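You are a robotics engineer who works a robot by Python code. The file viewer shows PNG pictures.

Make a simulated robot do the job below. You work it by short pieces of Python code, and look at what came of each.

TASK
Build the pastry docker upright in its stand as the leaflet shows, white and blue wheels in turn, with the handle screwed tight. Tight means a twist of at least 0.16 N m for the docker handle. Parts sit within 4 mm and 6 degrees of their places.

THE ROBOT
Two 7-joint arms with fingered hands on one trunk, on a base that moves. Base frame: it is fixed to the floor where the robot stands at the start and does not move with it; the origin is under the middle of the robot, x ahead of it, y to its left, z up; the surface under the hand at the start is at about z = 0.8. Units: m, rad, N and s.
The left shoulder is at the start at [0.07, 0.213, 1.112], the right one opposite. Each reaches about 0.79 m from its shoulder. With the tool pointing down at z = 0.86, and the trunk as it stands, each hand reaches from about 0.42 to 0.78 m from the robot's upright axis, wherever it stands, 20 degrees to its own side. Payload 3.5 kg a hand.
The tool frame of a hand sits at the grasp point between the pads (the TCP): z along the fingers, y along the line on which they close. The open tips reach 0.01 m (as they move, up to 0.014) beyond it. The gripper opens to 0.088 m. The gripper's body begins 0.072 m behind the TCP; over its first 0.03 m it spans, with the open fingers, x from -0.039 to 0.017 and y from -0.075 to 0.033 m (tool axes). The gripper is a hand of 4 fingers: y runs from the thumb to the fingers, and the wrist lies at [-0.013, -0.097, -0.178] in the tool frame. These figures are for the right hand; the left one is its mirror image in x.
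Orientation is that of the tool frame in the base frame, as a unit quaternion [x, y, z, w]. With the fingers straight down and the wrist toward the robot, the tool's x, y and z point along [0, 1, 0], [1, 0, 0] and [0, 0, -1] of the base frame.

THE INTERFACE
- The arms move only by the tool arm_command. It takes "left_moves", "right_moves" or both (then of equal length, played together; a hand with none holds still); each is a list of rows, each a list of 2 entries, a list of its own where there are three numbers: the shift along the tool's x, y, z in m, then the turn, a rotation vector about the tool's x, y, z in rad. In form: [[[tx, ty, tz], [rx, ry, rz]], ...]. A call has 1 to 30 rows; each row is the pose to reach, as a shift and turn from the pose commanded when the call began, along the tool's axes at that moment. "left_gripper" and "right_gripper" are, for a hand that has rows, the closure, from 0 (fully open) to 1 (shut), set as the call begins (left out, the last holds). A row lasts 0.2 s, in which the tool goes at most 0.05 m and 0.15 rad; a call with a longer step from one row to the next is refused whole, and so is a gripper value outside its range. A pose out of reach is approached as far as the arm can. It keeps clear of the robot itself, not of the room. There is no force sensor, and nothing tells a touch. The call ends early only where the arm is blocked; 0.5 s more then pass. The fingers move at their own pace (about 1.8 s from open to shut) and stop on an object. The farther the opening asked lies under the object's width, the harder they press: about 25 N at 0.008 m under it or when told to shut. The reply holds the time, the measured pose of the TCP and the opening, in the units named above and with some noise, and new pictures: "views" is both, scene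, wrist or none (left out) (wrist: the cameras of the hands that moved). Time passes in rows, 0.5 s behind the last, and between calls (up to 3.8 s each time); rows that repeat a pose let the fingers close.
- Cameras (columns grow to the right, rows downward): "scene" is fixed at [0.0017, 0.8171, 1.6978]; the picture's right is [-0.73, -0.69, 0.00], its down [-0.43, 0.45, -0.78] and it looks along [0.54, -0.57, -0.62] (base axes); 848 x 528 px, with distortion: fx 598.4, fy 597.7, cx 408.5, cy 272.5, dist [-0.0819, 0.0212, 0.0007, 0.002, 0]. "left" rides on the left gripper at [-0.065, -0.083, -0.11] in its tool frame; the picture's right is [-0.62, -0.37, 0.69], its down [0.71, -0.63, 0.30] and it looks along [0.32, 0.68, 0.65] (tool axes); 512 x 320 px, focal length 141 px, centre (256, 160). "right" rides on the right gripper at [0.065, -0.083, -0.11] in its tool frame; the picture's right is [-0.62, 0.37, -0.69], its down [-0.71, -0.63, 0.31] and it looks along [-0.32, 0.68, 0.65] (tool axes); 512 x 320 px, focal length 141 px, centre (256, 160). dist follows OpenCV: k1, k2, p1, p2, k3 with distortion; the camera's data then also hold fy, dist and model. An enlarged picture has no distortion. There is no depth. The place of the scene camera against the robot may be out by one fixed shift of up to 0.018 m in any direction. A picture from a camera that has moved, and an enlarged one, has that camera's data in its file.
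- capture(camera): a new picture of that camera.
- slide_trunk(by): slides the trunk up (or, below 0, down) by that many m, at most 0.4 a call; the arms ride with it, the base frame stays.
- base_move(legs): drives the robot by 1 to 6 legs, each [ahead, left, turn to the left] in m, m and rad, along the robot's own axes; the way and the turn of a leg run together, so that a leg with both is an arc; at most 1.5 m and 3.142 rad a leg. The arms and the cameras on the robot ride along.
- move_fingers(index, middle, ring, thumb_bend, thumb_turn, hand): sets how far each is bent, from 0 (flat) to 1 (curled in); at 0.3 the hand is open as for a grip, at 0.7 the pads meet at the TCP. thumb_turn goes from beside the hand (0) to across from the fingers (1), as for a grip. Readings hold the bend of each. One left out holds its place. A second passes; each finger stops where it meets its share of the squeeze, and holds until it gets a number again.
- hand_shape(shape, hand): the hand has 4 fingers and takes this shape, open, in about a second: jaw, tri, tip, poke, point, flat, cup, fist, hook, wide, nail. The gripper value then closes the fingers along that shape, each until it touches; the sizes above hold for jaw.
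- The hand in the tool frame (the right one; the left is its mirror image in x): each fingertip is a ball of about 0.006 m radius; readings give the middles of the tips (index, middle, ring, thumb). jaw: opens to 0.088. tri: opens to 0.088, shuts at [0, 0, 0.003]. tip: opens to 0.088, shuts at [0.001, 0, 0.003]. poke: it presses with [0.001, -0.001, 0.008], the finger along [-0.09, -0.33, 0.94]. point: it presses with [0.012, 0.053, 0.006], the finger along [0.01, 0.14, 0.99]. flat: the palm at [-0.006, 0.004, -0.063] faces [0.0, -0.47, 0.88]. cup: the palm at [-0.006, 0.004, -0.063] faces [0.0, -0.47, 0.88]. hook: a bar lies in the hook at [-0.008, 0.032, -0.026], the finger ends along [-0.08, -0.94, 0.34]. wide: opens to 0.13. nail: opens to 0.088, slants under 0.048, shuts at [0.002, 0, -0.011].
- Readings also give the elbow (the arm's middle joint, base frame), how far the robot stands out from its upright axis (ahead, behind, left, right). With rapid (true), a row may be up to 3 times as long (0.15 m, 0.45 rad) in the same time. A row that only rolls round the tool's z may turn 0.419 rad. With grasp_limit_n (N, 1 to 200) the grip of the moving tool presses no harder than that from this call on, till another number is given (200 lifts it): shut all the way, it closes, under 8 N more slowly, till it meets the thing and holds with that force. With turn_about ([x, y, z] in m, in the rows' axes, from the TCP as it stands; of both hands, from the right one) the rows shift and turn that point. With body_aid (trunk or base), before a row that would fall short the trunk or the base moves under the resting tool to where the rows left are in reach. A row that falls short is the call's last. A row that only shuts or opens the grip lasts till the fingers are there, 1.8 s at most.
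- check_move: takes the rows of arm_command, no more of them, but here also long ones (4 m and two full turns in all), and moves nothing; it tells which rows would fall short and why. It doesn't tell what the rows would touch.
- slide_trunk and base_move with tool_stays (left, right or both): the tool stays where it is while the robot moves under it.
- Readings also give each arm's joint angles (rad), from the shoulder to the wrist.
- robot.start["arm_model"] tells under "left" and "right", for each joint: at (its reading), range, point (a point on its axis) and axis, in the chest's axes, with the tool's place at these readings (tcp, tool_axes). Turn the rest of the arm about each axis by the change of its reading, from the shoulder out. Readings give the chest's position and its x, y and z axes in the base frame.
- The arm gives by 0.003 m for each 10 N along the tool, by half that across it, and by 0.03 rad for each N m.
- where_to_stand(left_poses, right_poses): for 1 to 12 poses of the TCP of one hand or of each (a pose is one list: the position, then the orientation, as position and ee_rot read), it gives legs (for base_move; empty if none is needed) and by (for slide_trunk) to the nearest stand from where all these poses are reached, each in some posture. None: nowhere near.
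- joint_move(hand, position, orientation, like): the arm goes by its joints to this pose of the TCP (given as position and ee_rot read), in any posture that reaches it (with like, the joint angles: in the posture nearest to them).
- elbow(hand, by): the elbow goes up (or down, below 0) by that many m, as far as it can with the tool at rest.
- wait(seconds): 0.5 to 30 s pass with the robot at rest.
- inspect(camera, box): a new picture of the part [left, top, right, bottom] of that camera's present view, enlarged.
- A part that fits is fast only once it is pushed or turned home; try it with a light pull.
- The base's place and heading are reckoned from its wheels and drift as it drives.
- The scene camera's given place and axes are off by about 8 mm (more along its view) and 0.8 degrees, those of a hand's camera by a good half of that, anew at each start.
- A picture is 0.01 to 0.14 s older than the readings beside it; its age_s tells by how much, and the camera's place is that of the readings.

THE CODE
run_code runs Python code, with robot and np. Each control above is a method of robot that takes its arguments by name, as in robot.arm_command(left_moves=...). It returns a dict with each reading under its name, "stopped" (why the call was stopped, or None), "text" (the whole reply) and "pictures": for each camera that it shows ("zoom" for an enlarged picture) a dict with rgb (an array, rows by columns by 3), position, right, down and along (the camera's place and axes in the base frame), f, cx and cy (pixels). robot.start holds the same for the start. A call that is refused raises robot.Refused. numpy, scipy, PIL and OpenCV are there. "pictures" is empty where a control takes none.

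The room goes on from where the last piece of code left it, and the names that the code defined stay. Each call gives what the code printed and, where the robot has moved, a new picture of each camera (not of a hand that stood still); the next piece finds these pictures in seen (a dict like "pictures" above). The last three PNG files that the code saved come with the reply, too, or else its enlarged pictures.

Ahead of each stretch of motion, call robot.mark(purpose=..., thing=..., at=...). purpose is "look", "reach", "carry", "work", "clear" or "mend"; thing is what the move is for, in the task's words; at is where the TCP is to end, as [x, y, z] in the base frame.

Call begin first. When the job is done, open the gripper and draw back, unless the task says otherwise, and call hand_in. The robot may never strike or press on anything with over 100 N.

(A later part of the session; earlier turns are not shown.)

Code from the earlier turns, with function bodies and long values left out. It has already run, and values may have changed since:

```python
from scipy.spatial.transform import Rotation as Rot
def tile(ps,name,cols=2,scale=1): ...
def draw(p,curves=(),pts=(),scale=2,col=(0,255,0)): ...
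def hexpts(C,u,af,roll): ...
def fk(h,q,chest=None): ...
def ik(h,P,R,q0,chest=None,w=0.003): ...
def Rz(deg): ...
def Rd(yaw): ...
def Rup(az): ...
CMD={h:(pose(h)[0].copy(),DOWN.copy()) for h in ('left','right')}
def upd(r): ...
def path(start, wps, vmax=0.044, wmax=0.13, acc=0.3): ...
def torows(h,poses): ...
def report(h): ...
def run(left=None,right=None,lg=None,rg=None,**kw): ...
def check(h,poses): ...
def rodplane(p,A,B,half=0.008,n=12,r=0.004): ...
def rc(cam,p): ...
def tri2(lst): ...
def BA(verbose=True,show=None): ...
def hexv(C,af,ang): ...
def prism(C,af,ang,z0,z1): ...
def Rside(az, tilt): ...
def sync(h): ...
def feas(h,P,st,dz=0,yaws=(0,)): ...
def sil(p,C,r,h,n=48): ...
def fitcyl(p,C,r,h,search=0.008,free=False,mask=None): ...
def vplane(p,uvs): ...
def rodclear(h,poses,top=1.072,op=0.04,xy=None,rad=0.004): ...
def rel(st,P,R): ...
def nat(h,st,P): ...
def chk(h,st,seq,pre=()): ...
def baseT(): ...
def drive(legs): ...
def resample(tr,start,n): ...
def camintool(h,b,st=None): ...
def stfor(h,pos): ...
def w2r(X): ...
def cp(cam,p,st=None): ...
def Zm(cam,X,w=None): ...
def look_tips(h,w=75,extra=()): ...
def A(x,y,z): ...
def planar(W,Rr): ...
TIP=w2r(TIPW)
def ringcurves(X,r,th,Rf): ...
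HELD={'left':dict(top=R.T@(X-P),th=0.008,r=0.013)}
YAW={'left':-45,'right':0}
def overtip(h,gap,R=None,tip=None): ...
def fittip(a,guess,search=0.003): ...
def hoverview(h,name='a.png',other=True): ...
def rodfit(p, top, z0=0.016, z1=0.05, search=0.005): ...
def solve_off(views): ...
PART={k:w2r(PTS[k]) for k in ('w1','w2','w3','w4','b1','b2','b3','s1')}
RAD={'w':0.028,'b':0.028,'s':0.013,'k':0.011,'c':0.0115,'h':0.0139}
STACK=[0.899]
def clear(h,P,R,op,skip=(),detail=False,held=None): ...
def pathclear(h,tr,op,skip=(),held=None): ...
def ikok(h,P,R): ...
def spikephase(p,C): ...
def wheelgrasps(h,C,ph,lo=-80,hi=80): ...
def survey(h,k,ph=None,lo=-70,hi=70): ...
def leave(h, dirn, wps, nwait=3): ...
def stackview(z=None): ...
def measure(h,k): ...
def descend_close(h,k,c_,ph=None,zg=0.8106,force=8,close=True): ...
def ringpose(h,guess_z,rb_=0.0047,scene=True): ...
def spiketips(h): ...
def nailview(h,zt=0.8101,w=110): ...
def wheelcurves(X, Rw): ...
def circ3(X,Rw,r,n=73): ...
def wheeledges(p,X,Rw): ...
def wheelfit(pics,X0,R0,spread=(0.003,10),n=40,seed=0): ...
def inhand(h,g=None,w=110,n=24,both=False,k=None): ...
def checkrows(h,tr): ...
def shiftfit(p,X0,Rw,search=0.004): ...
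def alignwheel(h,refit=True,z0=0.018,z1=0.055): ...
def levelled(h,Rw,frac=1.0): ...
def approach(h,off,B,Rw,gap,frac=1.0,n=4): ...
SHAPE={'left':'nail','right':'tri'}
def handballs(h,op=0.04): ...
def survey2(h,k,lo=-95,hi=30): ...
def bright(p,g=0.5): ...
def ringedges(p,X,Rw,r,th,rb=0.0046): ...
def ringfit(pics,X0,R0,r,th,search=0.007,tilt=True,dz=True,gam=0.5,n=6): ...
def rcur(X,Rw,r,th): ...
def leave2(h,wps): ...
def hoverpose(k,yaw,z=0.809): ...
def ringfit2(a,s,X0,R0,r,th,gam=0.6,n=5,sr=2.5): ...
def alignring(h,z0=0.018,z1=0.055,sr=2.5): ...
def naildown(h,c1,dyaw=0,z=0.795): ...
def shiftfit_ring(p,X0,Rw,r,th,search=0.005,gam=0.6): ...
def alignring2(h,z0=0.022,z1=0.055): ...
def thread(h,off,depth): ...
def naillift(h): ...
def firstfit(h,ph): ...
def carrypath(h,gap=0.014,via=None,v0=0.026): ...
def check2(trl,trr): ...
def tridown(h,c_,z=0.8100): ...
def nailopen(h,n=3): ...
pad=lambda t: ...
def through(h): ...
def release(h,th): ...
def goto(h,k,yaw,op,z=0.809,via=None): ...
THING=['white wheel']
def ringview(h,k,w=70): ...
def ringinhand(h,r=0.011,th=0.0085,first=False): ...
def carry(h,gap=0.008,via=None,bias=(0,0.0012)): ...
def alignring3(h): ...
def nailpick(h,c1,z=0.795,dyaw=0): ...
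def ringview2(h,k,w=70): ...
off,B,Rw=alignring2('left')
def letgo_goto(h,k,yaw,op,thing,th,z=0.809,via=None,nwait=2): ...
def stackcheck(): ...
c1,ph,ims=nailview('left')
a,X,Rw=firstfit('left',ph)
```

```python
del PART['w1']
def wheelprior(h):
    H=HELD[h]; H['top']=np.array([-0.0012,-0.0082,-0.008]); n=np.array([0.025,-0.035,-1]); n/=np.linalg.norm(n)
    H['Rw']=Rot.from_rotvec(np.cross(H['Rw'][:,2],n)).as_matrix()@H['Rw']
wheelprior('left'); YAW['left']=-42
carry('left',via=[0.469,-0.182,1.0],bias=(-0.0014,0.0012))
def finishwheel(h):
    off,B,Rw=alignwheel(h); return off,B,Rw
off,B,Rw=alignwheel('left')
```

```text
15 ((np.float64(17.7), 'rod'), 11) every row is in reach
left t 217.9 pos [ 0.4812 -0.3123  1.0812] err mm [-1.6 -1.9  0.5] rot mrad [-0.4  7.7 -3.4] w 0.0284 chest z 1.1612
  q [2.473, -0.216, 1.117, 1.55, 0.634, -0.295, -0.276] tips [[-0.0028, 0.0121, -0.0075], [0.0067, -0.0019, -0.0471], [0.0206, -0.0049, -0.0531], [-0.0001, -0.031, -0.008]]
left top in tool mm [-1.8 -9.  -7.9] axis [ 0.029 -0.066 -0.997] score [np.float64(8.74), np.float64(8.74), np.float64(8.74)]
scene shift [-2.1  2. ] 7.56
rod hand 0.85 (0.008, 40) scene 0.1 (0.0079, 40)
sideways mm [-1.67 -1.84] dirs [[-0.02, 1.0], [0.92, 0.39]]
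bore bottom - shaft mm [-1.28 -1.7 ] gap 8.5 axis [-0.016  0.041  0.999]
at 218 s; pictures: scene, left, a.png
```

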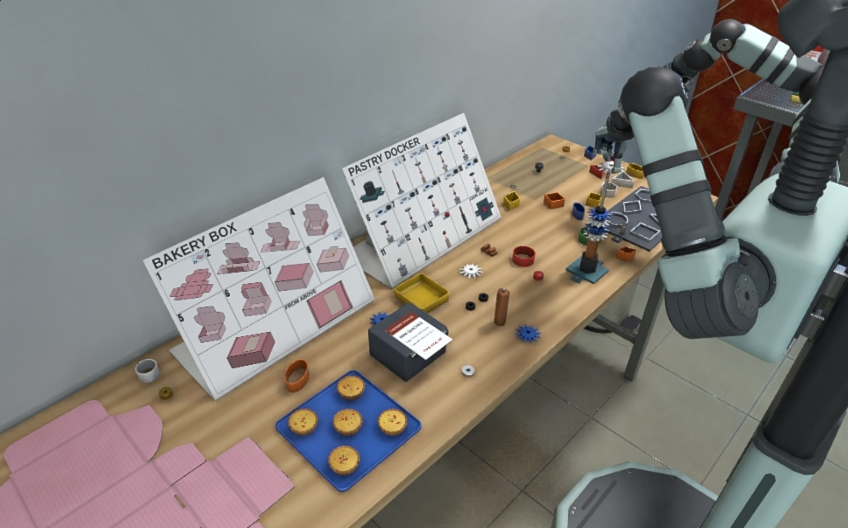

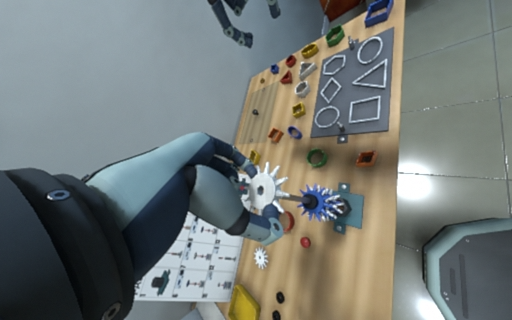

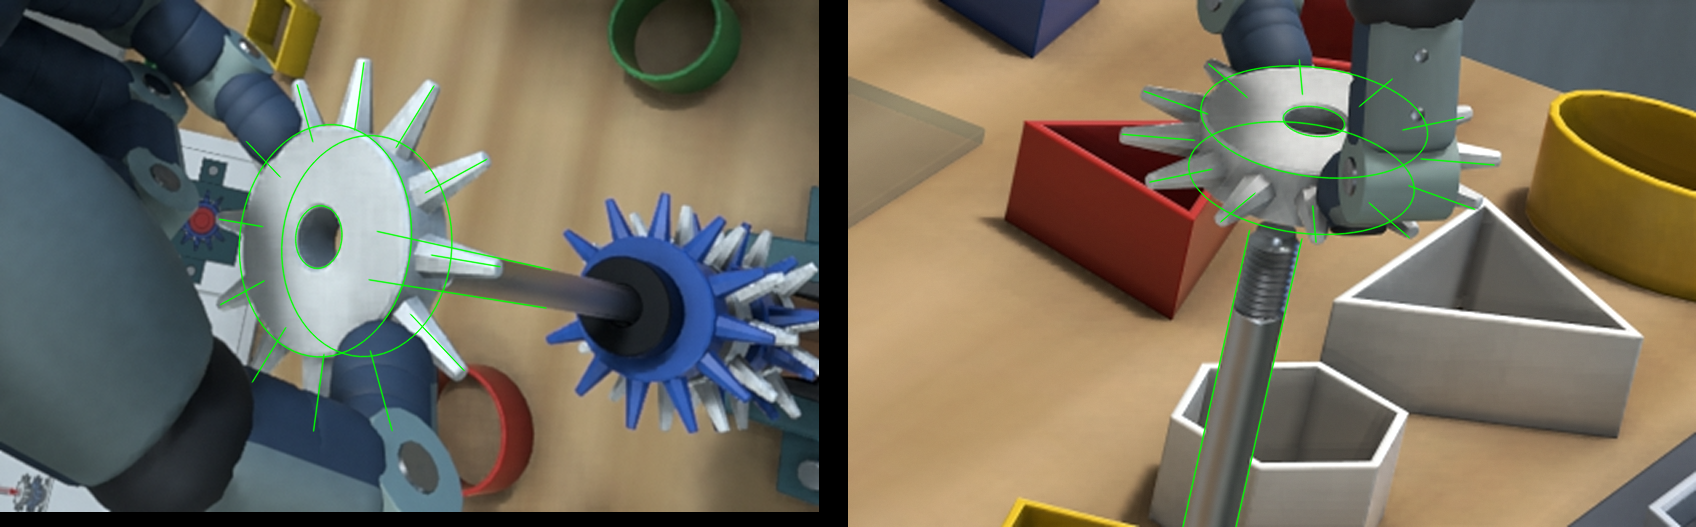

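```python
run(left=approach('left',off*0.75,B,Rw,0.001))
off,B,Rw=alignwheel('left')
if np.linalg.norm(off)<0.0013:
    run(left=thread('left',off*0.85,0.015)); through('left')
survey2('left','k3',-45,60)
```

```text
left t 218.8 pos [ 0.4844 -0.3117  1.0735] err mm [ 0.6 -2.6  0.5] rot mrad [ 2.1  2.1 -3.4] w 0.0284 chest z 1.1612
  q [2.468, -0.25, 1.101, 1.518, 0.646, -0.328, -0.29] tips [[-0.0028, 0.0121, -0.0075], [0.0067, -0.0019, -0.0471], [0.0206, -0.0049, -0.0531], [-0.0001, -0.031, -0.008]]
left top in tool mm [-1.8 -9.2 -7.9] axis [ 0.036 -0.061 -0.997] score [np.float64(8.53), np.float64(8.53), np.float64(8.53)]
scene shift [-0.   0.7] 7.74
rod hand 1.35 (0.0077, 40) scene 0.1 (0.0079, 40)
sideways mm [-1.44 -0.88] dirs [[-0.07, 1.0], [0.92, 0.39]]
bore bottom - shaft mm [-0.33 -1.47] gap 1.0 axis [ 0.003 -0.     1.   ]
   k3 yaw -45.0 (np.float64(-5.4), 'handle') ik 0.1
   k3 yaw -30.0 (np.float64(-15.3), 'handle') ik 0.1
   k3 yaw -15.0 (np.float64(-19.3), 'handle') ik 0.1
   k3 yaw 0.0 (np.float64(-16.3), 'handle') ik 0.1
   k3 yaw 15.0 (np.float64(-7.1), 'handle') ik 0.1
   k3 yaw 30.0 (np.float64(5.6), 'handle') ik 0.1
   k3 yaw 45.0 (np.float64(9.8), 'k4') ik 0.1
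   k3 yaw 60.0 (np.float64(3.5), 'k4') ik 0.2
at 219 s; pictures: scene, left, a.png
```

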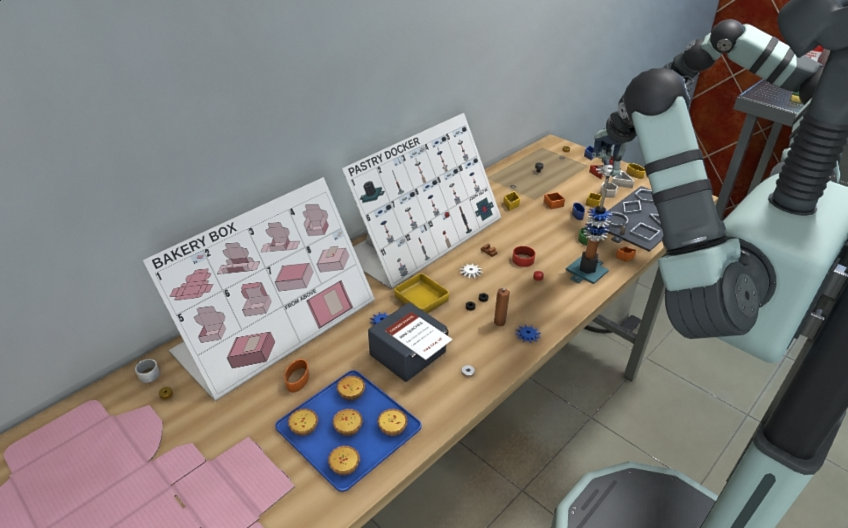

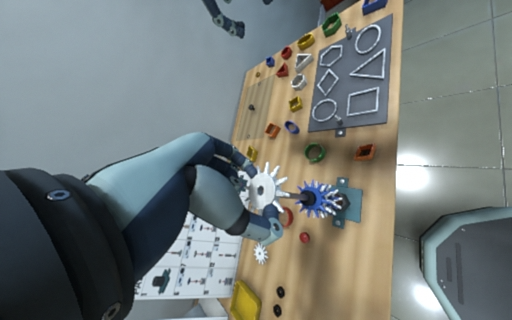

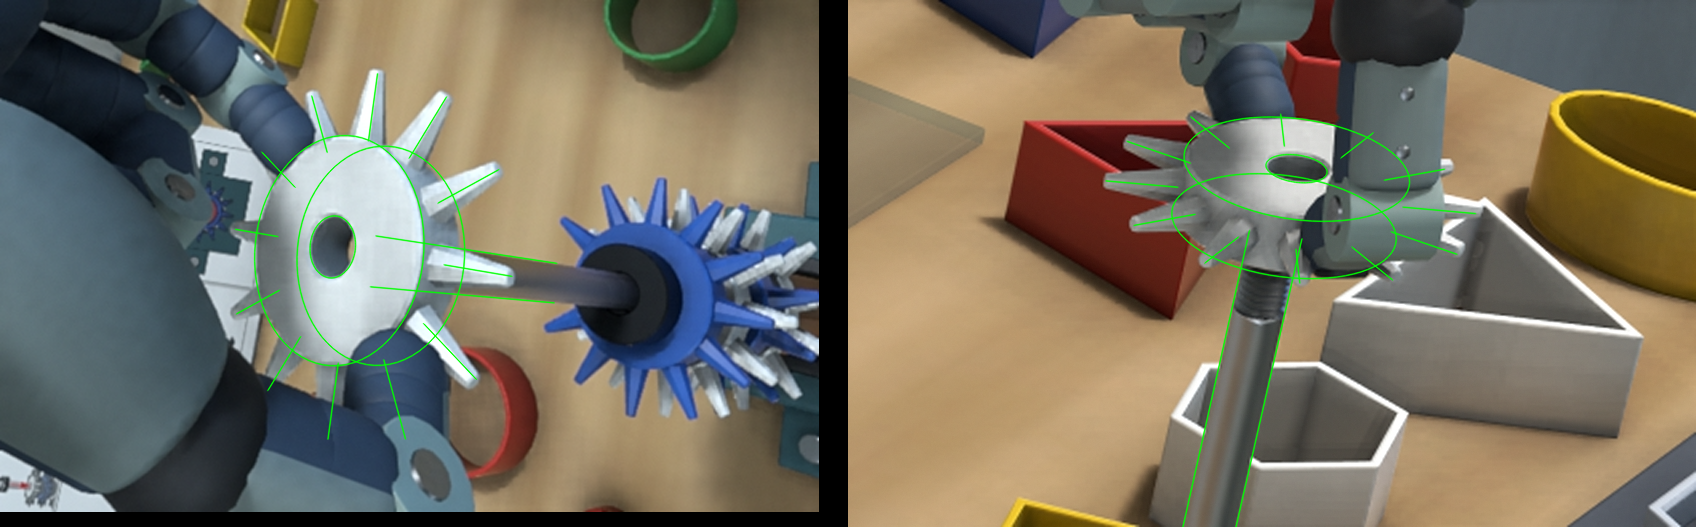

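```python
run(left=thread('left',off*0.9,0.014)); through('left')
def survey3(h,k,shape,ys,skip=(),leans=(0,)):
    old=SHAPE[h]; SHAPE[h]=shape; C=PART[k]; z=0.795 if shape=='nail' else 0.810; op=2*RAD[k[0]]+0.012
    for yaw in ys:
        G_=np.array([C[0],C[1],z]); cl_=min(clear(h,G_+[0,0,dz],Rd(yaw),op,(k,)+tuple(skip)) for dz in (0,0.015,0.03,0.06))
        print('  ',h,shape,k,'yaw %.0f'%yaw,float(cl_[0]),cl_[1],'ik',ikok(h,G_,Rd(yaw)))
    SHAPE[h]=old
survey3('left','k3','nail',(-75,-65,-55,35,40,45))
survey3('left','k4','nail',(-75,-60,-45,-30,30,45,60,75),('k3',))
survey3('right','k3','tri',(0,15,30,45))
survey3('right','k4','tri',(15,30,45,60),('k3',))
survey3('right','k5','tri',(-15,0,15,30,45,60))
survey3('left','k5','tri',(-30,-15,0,15,30,45))
```

```text
left t 220.2 pos [ 0.4852 -0.3098  1.0591] err mm [ 1.1 -2.   0.1] rot mrad [ 0.4  1.3 -2.6] w 0.0284 chest z 1.1612
  q [2.447, -0.253, 1.089, 1.539, 0.635, -0.291, -0.283] tips [[-0.0028, 0.0121, -0.0075], [0.0067, -0.0019, -0.0471], [0.0206, -0.0049, -0.0531], [-0.0001, -0.031, -0.008]]
   left nail k3 yaw -75 -4.9 k4 ik 0.1
   left nail k3 yaw -65 1.8 handle ik 0.1
   left nail k3 yaw -55 3.1 handle ik 0.1
   left nail k3 yaw 35 9.8 k4 ik 0.1
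   left nail k3 yaw 40 9.8 k4 ik 0.1
   left nail k3 yaw 45 9.8 k4 ik 0.1
   left nail k4 yaw -75 19.0 tray ik 0.1
   left nail k4 yaw -60 10.8 tray ik 0.1
   left nail k4 yaw -45 6.0 tray ik 0.1
   left nail k4 yaw -30 3.7 handle ik 0.1
   left nail k4 yaw 30 -20.2 handle ik 0.1
   left nail k4 yaw 45 -11.5 handle ik 0.1
   left nail k4 yaw 60 0.9 handle ik 0.1
   left nail k4 yaw 75 14.5 handle ik 0.2
   right tri k3 yaw 0 10.6 handle ik 0.5
   right tri k3 yaw 15 14.9 handle ik 0.3
   right tri k3 yaw 30 12.3 k4 ik 0.2
   right tri k3 yaw 45 6.8 k4 ik 0.1
   right tri k4 yaw 15 -2.6 handle ik 0.6
   right tri k4 yaw 30 6.7 handle ik 0.4
   right tri k4 yaw 45 12.8 tray ik 0.3
   right tri k4 yaw 60 13.8 tray ik 0.2
   right tri k5 yaw -15 9.9 disp ik 67.6
   right tri k5 yaw 0 13.9 disp ik 45.1
   right tri k5 yaw 15 7.7 disp ik 27.0
   right tri k5 yaw 30 1.5 disp ik 15.6
   right tri k5 yaw 45 -4.5 disp ik 13.3
   right tri k5 yaw 60 -8.5 disp ik 18.6
   left tri k5 yaw -30 1.3 disp ik 0.2
   left tri k5 yaw -15 3.2 disp ik 0.2
   left tri k5 yaw 0 -3.1 disp ik 0.1
   left tri k5 yaw 15 -8.6 disp ik 0.1
   left tri k5 yaw 30 -11.8 disp ik 0.1
   left tri k5 yaw 45 -12.5 disp ik 0.1
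at 220 s; pictures: scene, left, a.png
```

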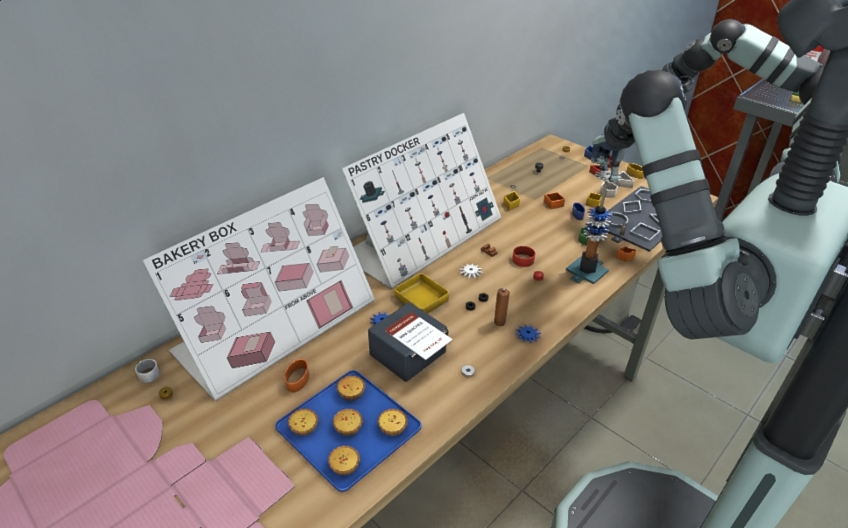

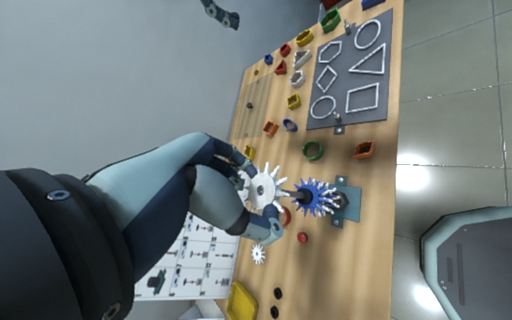

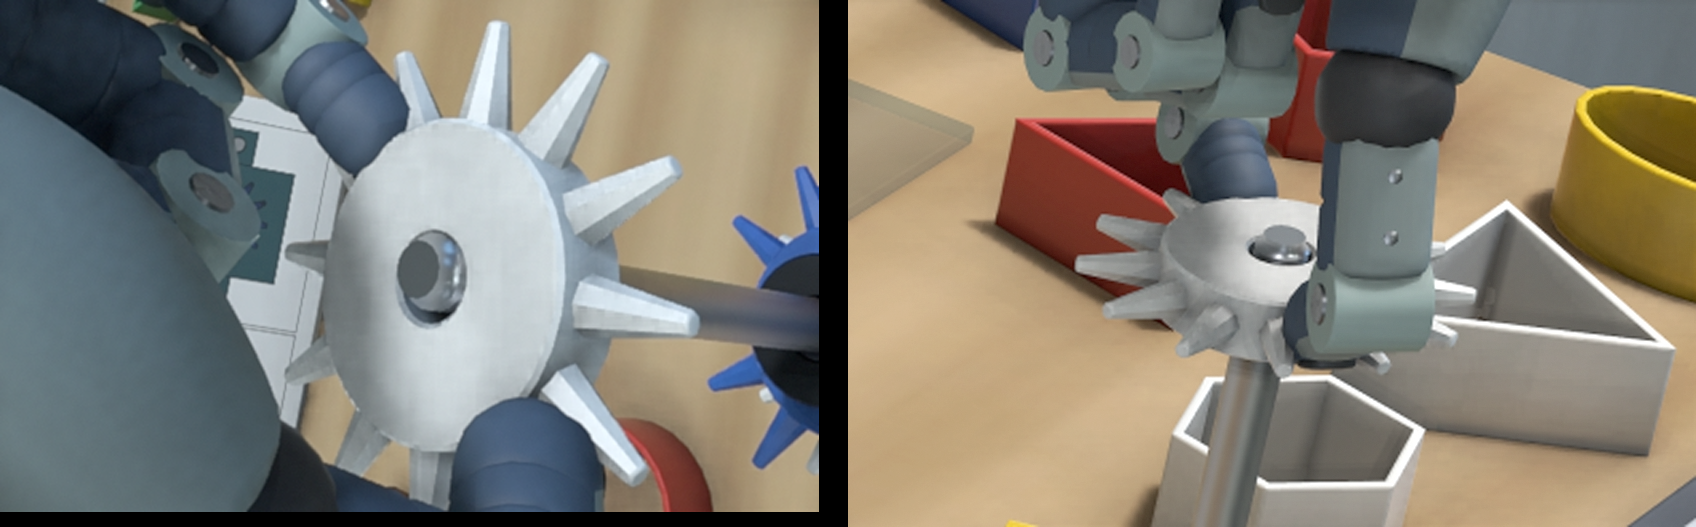

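```python
release('left',0.010)
s2,_=stackview()
THING[0]='spacer'; sync('left'); G_,R=hoverpose('k3',43)
tr=leave2('left',[dict(p=[0.58,-0.10,1.06],R=Rd(20),r=0.10),dict(p=G_+[0,0,0.11],R=R,r=0.05),dict(p=G_,v=0.024)])
print([clear('left',p,R_,0.034,('k3','k4')) for p,R_ in tr[6:]], checkrows('left',tr))
assert pathclear('left',tr[3:],0.034,('k3',))[0][0]>8
robot.mark(purpose='reach',thing='spacer',at=tr[-1][0].tolist())
run(left=tr,lg=0.62)
X0,X,Xs,ims=ringview2('left','k3'); tile(ims+[s2],'a.png')
```

```text
left t 221.1 pos [ 0.4796 -0.3056  1.0604] err mm [-0.4 -1.4  1.1] rot mrad [ 0.4  1.3 -2.6] w 0.0567 chest z 1.1612
  q [2.456, -0.237, 1.096, 1.571, 0.637, -0.279, -0.272] tips [[-0.0003, 0.0348, -0.0061], [0.0069, -0.0032, -0.0407], [0.021, -0.0061, -0.0469], [-0.0001, -0.0363, -0.0069]]
[(np.float64(104.8), 'rod'), (np.float64(120.2), 'rod'), (np.float64(117.4), 'rod'), (np.float64(116.3), 'rod'), (np.float64(117.3), 'rod'), (np.float64(120.3), 'rod'), (np.float64(114.6), 'handle'), (np.float64(83.2), 'handle'), (np.float64(64.5), 'handle'), (np.float64(50.8), 'handle'), (np.float64(44.5), 'handle'), (np.float64(32.0), 'tray'), (np.float64(23.2), 'tray'), (np.float64(19.9), 'tray')] every row is in reach
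left fingertips at the last pose, as now bent (base frame): [[0.624, -0.028, 0.815], [0.592, -0.048, 0.849], [0.58, -0.04, 0.855], [0.573, -0.075, 0.816]]
left t 226.1 pos [ 0.5994 -0.0515  0.8083] err mm [ 0.8 -0.7 -0.7] rot mrad [-0.2  4.5 -5. ] w 0.0332 chest z 1.1607
  q [1.806, -0.244, 0.59, 1.335, 1.056, 0.017, 0.773] tips [[-0.0017, 0.0234, -0.0107], [0.0069, -0.0032, -0.0407], [0.021, -0.0061, -0.0469], [-0.0008, -0.0236, -0.0112]]
[(-5, np.float64(6.27)), (-4, np.float64(6.72)), (-3, np.float64(7.25)), (-2, np.float64(7.66)), (-1, np.float64(7.85)), (0, np.float64(8.01)), (1, np.float64(7.97)), (2, np.float64(7.71)), (3, np.float64(7.3)), (4, np.float64(6.87)), (5, np.float64(6.4))]
plane [ 2.2 -0.3 10.5] size [ 2.2 -0.3 10.5] scene [ 2.3 -0.  10.5] [6.86, 6.86]
at 226 s; pictures: scene, left, a.png
```

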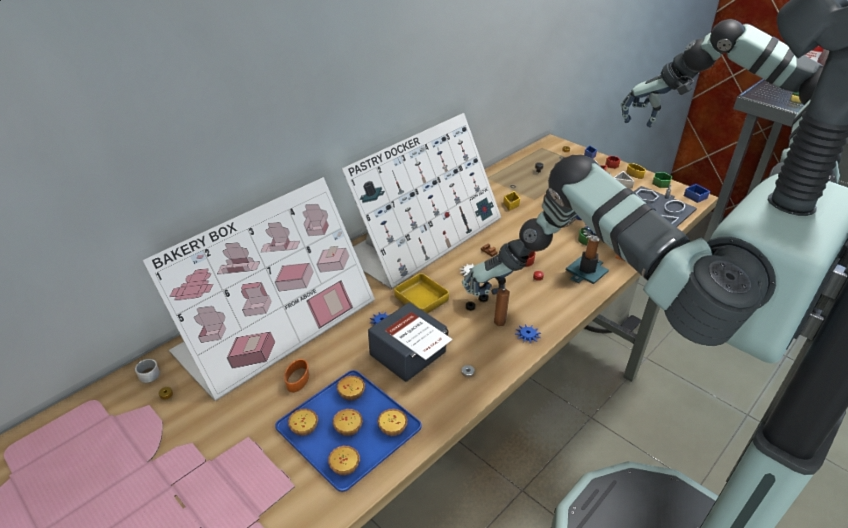

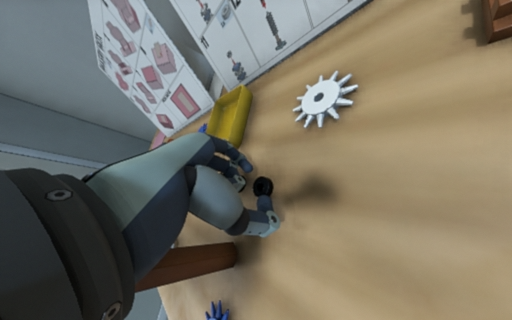

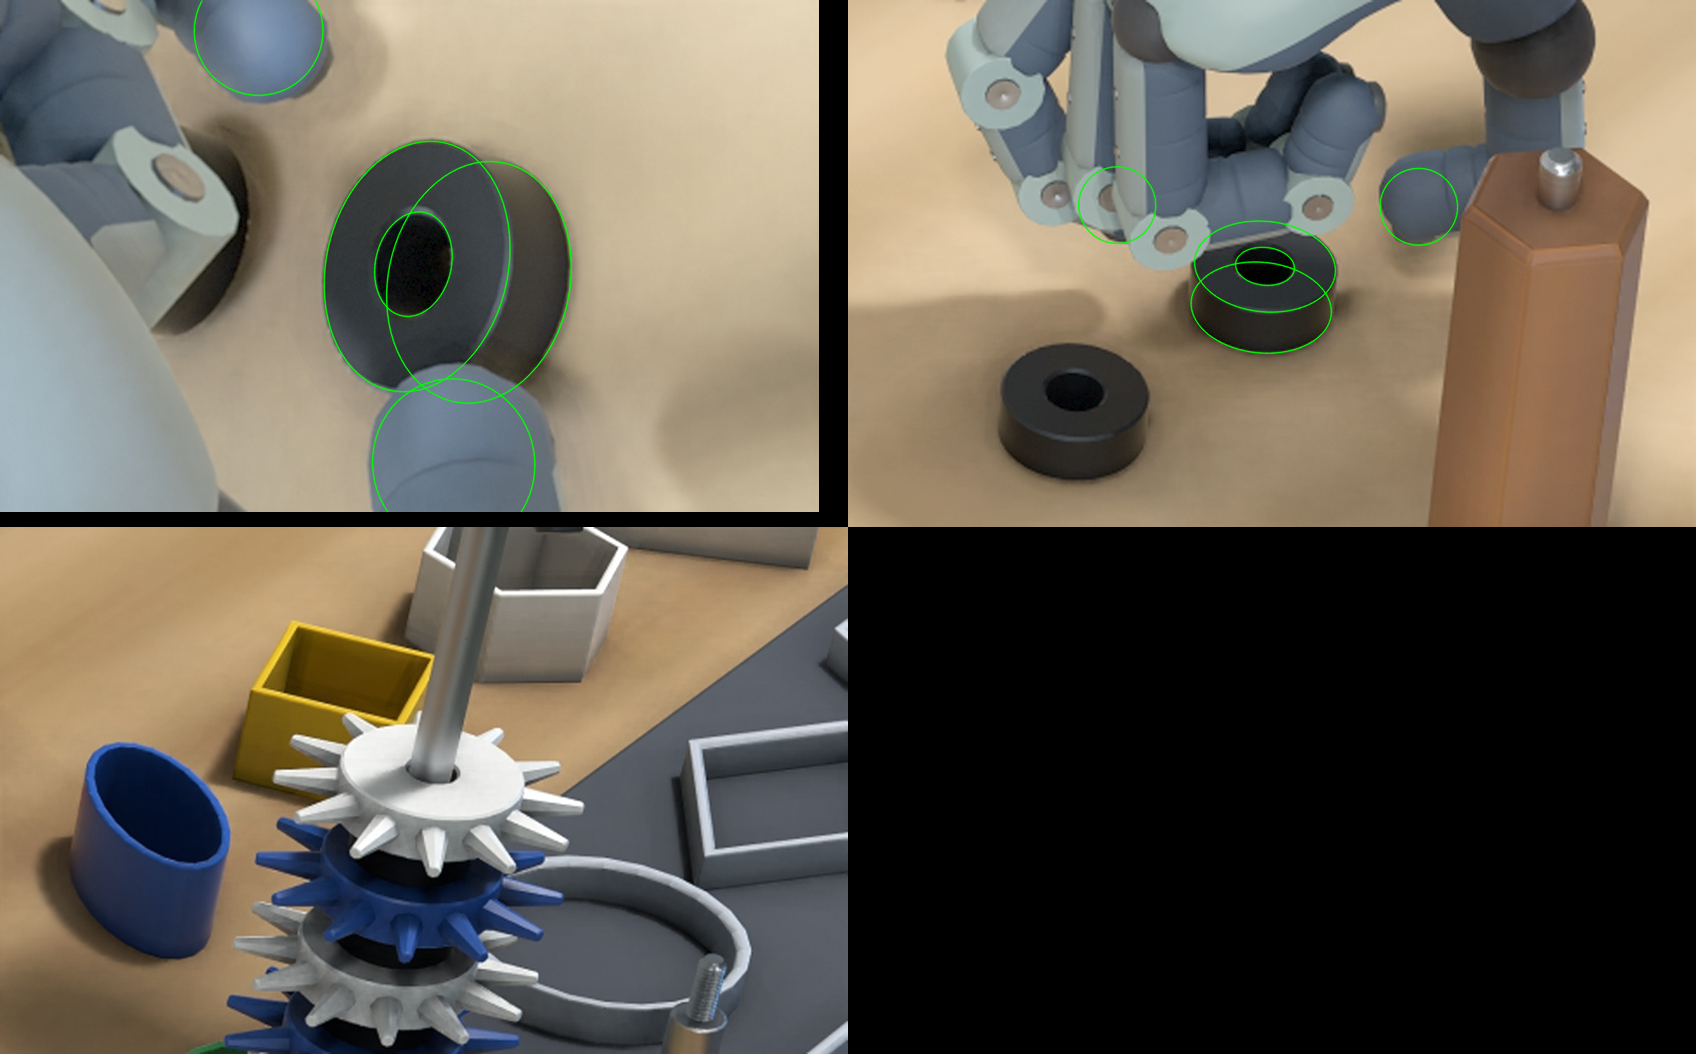

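```python
nailpick('left',X,z=0.7955)
tile(ringinhand('left',first=True),'a.png')
```

```text
left t 227.1 pos [ 0.5964 -0.0491  0.7953] err mm [-0.4  0.2 -0.2] rot mrad [ 0.8  1.8 -5. ] w 0.0329 chest z 1.1607
  q [1.772, -0.248, 0.572, 1.319, 1.045, 0.037, 0.78] tips [[-0.0011, 0.0216, -0.0107], [0.0069, -0.0032, -0.0407], [0.021, -0.0061, -0.0469], [-0.0008, -0.0236, -0.0112]]
left t 229.0 pos [ 0.5967 -0.0496  0.7958] err mm [-0.1 -0.3  0.3] rot mrad [ 1.6  3.7 -5. ] w 0.0182 chest z 1.1607
  q [1.772, -0.248, 0.574, 1.321, 1.045, 0.035, 0.78] tips [[-0.0021, 0.0156, -0.0097], [0.0069, -0.0026, -0.0471], [0.021, -0.0049, -0.0527], [-0.0021, -0.0171, -0.0129]]
tips z [0.8055 0.8087]
left t 230.6 pos [ 0.5969 -0.05    0.8368] err mm [ 0.1 -0.7  1.3] rot mrad [-0.2  4.5 -5. ] w 0.0181 chest z 1.1607
  q [1.888, -0.22, 0.623, 1.41, 1.075, -0.005, 0.78] tips [[-0.0021, 0.0156, -0.0097], [0.0066, -0.0016, -0.0482], [0.0211, -0.0039, -0.0534], [-0.0021, -0.0157, -0.0119]]
top in tool [ -0.8  -0.6 -13.4] axis [ 0.012  0.048 -0.999] [7.71, 7.71, 7.71]
at 231 s; pictures: scene, left, a.png
```

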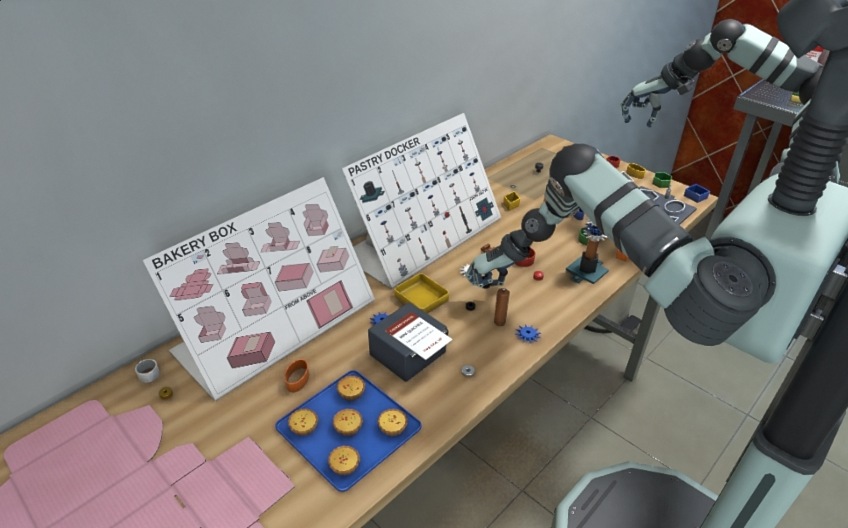

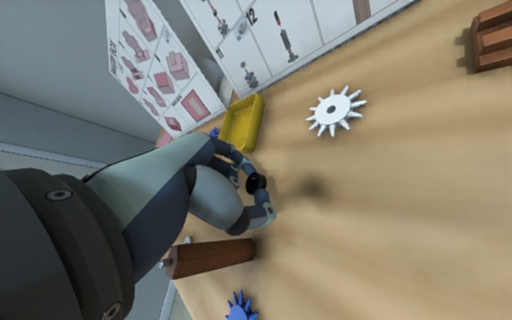

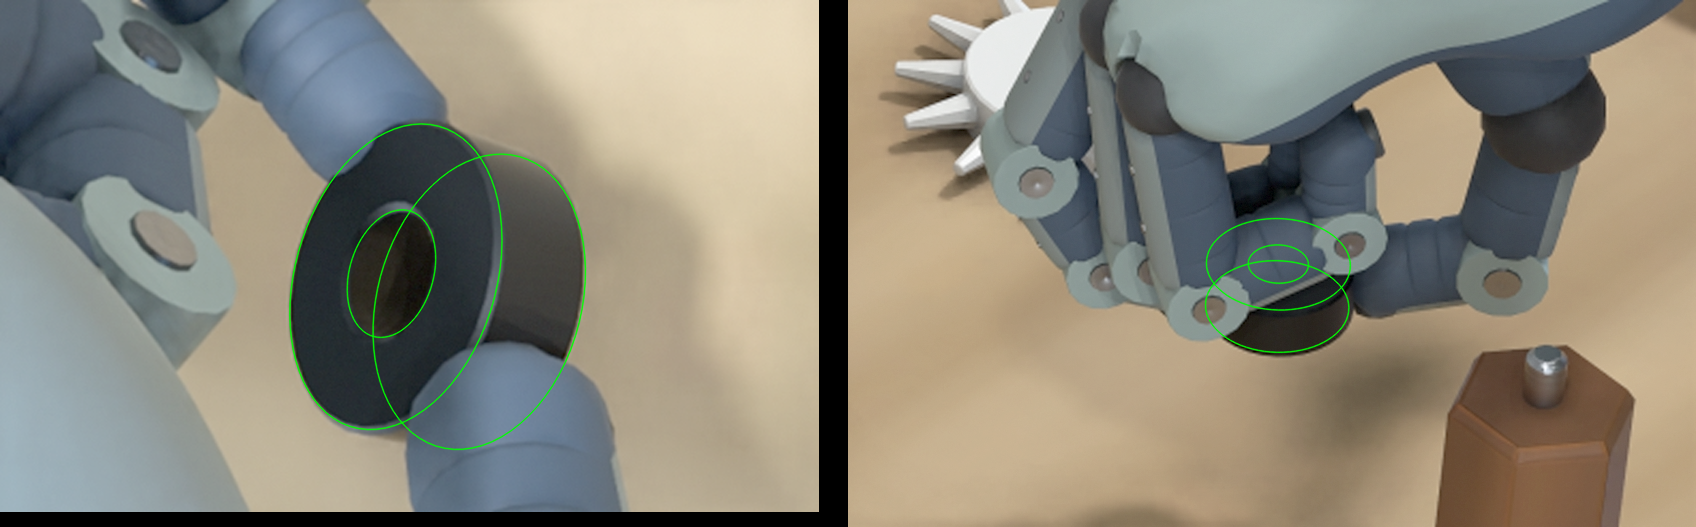

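```python
del PART['k3']
YAW['left']=-36
carry('left',via=[0.597,-0.055,0.95],bias=(-0.0018,0.001))
off,B,Rw=alignring3('left')
```

```text
20 ((np.float64(18.5), 'rod'), 16) every row is in reach
left t 235.1 pos [ 0.4765 -0.3063  1.0716] err mm [-0.6 -0.  -2.5] rot mrad [4.2 7.  0.1] w 0.0178 chest z 1.161
  q [2.501, -0.218, 1.131, 1.658, 0.679, -0.154, -0.12] tips [[-0.0023, 0.0144, -0.0107], [0.0066, -0.0016, -0.0482], [0.0211, -0.0039, -0.0534], [-0.0025, -0.0169, -0.0111]]
top in tool [ -1.8  -2.4 -14.2] axis [ 0.023 -0.015 -1.   ] [8.67, 8.67, 8.4]
hand shift [ 0. -0.] 7.99 scene shift [-2.6  0.8] 6.34
rod hand 2.0 (0.0079, 40) scene 0.05 (0.0079, 40)
sideways mm [-1.07 -0.91] dirs [[-0.04, 1.0], [0.92, 0.39]]
bore bottom - shaft mm [-0.52 -1.09] gap by readings 6.3 by scene 7.2 axis [-0.037  0.042  0.998]
at 235 s; pictures: scene, left, a.png
```

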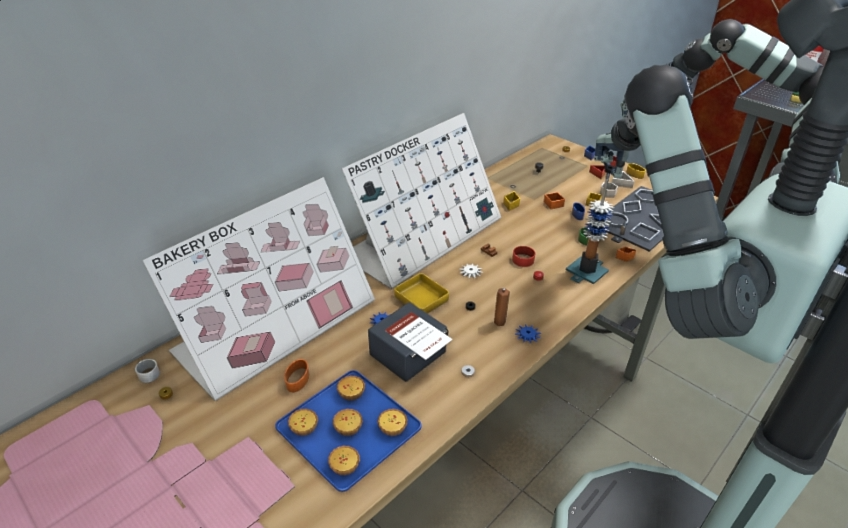

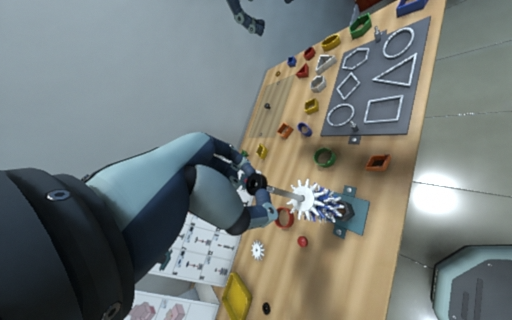

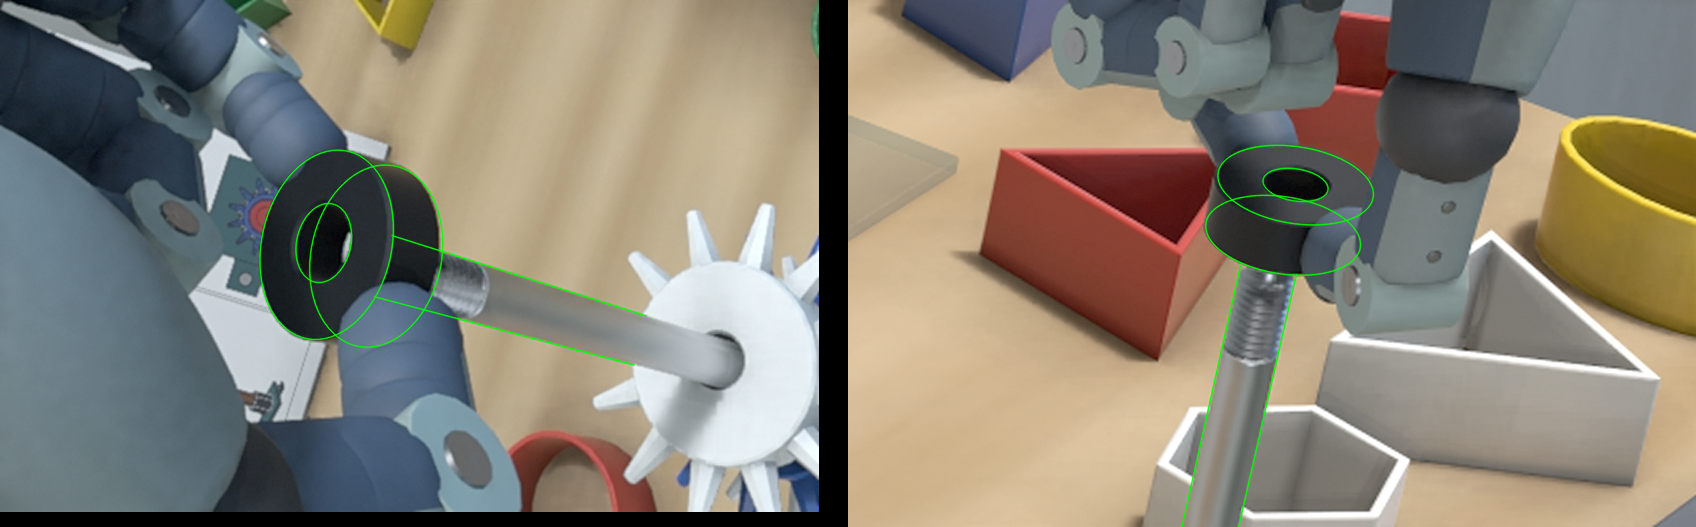

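```python
run(left=approach('left',off,B,Rw,0.0015,frac=0.9))
off,B,Rw=alignring3('left')
if np.linalg.norm(off)<0.0016:
    run(left=thread('left',off*0.9,0.014)); through('left')
survey2('left','b3',-100,0)
```

```text
left t 235.9 pos [ 0.4791 -0.3047  1.0691] err mm [ 1.6  0.3 -0.1] rot mrad [-4.  -0.2  2.3] w 0.0178 chest z 1.161
  q [2.492, -0.234, 1.122, 1.627, 0.684, -0.202, -0.138] tips [[-0.0023, 0.0144, -0.0107], [0.0066, -0.0016, -0.0482], [0.0211, -0.0039, -0.0534], [-0.0025, -0.0169, -0.0111]]
top in tool [ -1.7  -2.3 -14.1] axis [ 0.024 -0.018 -1.   ] [8.63, 8.63, 8.63]
hand shift [0. 0.] 8.01 scene shift [ 0.3 -1.4] 6.28
rod hand 1.6 (0.0077, 40) scene 0.05 (0.0079, 40)
sideways mm [ 0.71 -0.56] dirs [[-0.05, 1.0], [0.92, 0.39]]
bore bottom - shaft mm [-0.89  0.67] gap by readings 3.7 by scene 2.1 axis [-0.013  0.015  1.   ]
left t 237.4 pos [ 0.4775 -0.3047  1.0544] err mm [-0.8  0.9 -0.8] rot mrad [-4.  -0.2  2.3] w 0.0179 chest z 1.161
  q [2.47, -0.244, 1.108, 1.637, 0.674, -0.169, -0.131] tips [[-0.0023, 0.0144, -0.0107], [0.0066, -0.0016, -0.0482], [0.0211, -0.0039, -0.0534], [-0.0016, -0.0173, -0.0122]]
   b3 yaw -89.5 (np.float64(13.3), 'handle') ik 0.2
   b3 yaw -59.5 (np.float64(11.7), 'handle') ik 0.3
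   b3 yaw -29.5 (np.float64(9.7), 'handle') ik 0.3
at 237 s; pictures: scene, left, a.png
```

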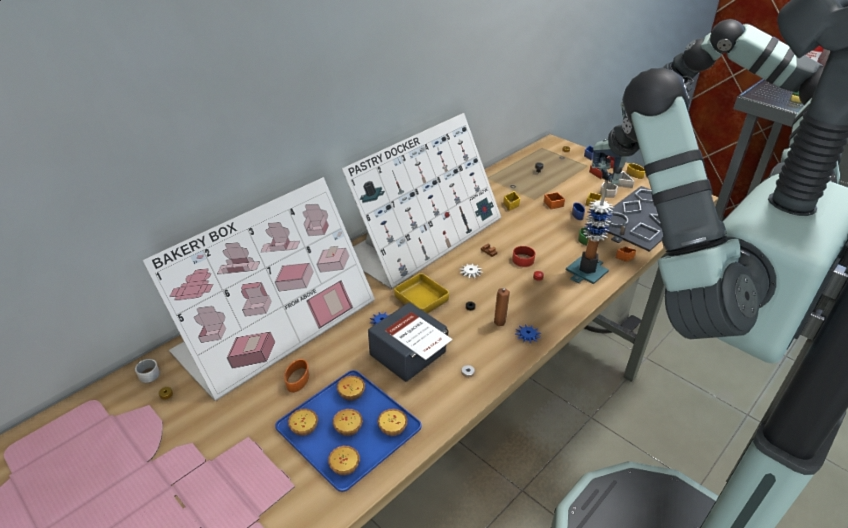

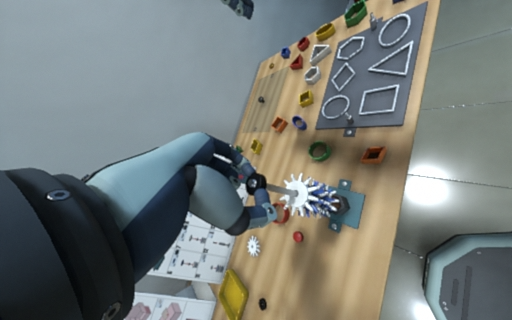

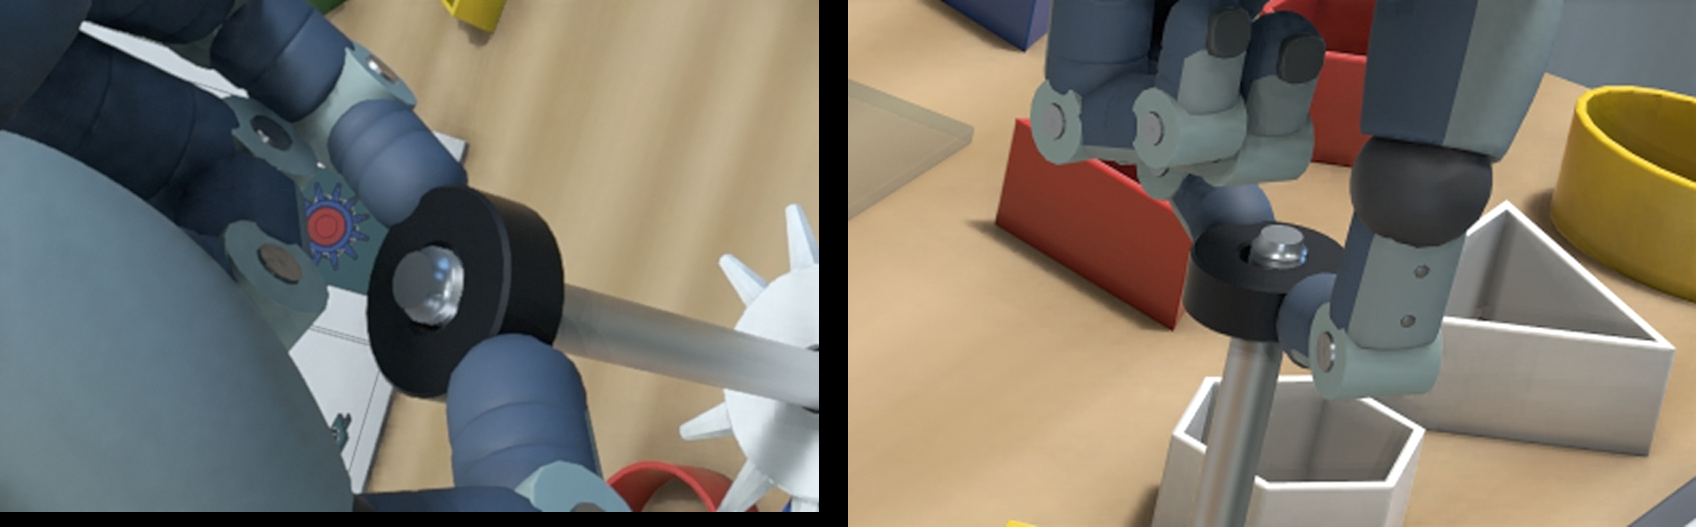

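```python
STACK[0]+=0.0085; THING[0]='blue wheel'; sync('left'); G_,R=hoverpose('b3',-59.5)
tr=leave2('left',[dict(p=[0.445,-0.10,1.07],r=0.10),dict(p=G_+[-0.018,-0.004,0.10],R=R,r=0.05),dict(p=G_,v=0.022)])
print([(float(c[0]),c[1]) for c in (clear('left',p,R_,0.051,('b3',)) for p,R_ in tr[3:])], checkrows('left',tr))
assert pathclear('left',tr[3:],0.051,('b3',))[0][0]>8 and checkrows('left',tr).startswith('every')
robot.mark(purpose='reach',thing='blue wheel',at=tr[-1][0].tolist())
run(left=[CMD['left']]*2+tr,lg=0.42,grasp_limit_n=200); del HELD['left']
c1,ph,ims=nailview('left'); tile(ims+[stackview()[0]],'a.png')
```

```text
[(38.8, 'rod'), (64.6, 'rod'), (98.5, 'rod'), (129.4, 'rod'), (152.5, 'stack'), (142.0, 'handle'), (106.9, 'handle'), (74.2, 'handle'), (47.1, 'handle'), (31.1, 'handle'), (24.3, 'handle'), (16.9, 'handle'), (12.9, 'handle'), (11.7, 'handle')] every row is in reach
left fingertips at the last pose, as now bent (base frame): [[0.461, -0.035, 0.819], [0.461, -0.017, 0.856], [0.472, -0.008, 0.862], [0.446, -0.008, 0.82]]
left t 242.9 pos [ 0.4549 -0.0214  0.8096] err mm [0.1 0.  0.6] rot mrad [ 1.4  2.5 -4. ] w 0.0503 chest z 1.1607
  q [1.852, 0.691, 0.604, 2.098, 0.124, 0.25, -1.513] tips [[0.0001, 0.0316, -0.0089], [0.007, -0.0029, -0.0406], [0.0219, -0.0057, -0.0468], [0.0, -0.0323, -0.01]]
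wheel centre - middle of tips (tool mm) [-0.1 -0.7  9. ] score 12.7 gap - pinch line deg 0.2 tips z [0.8184 0.8197]
at 243 s; pictures: scene, left, a.png
```

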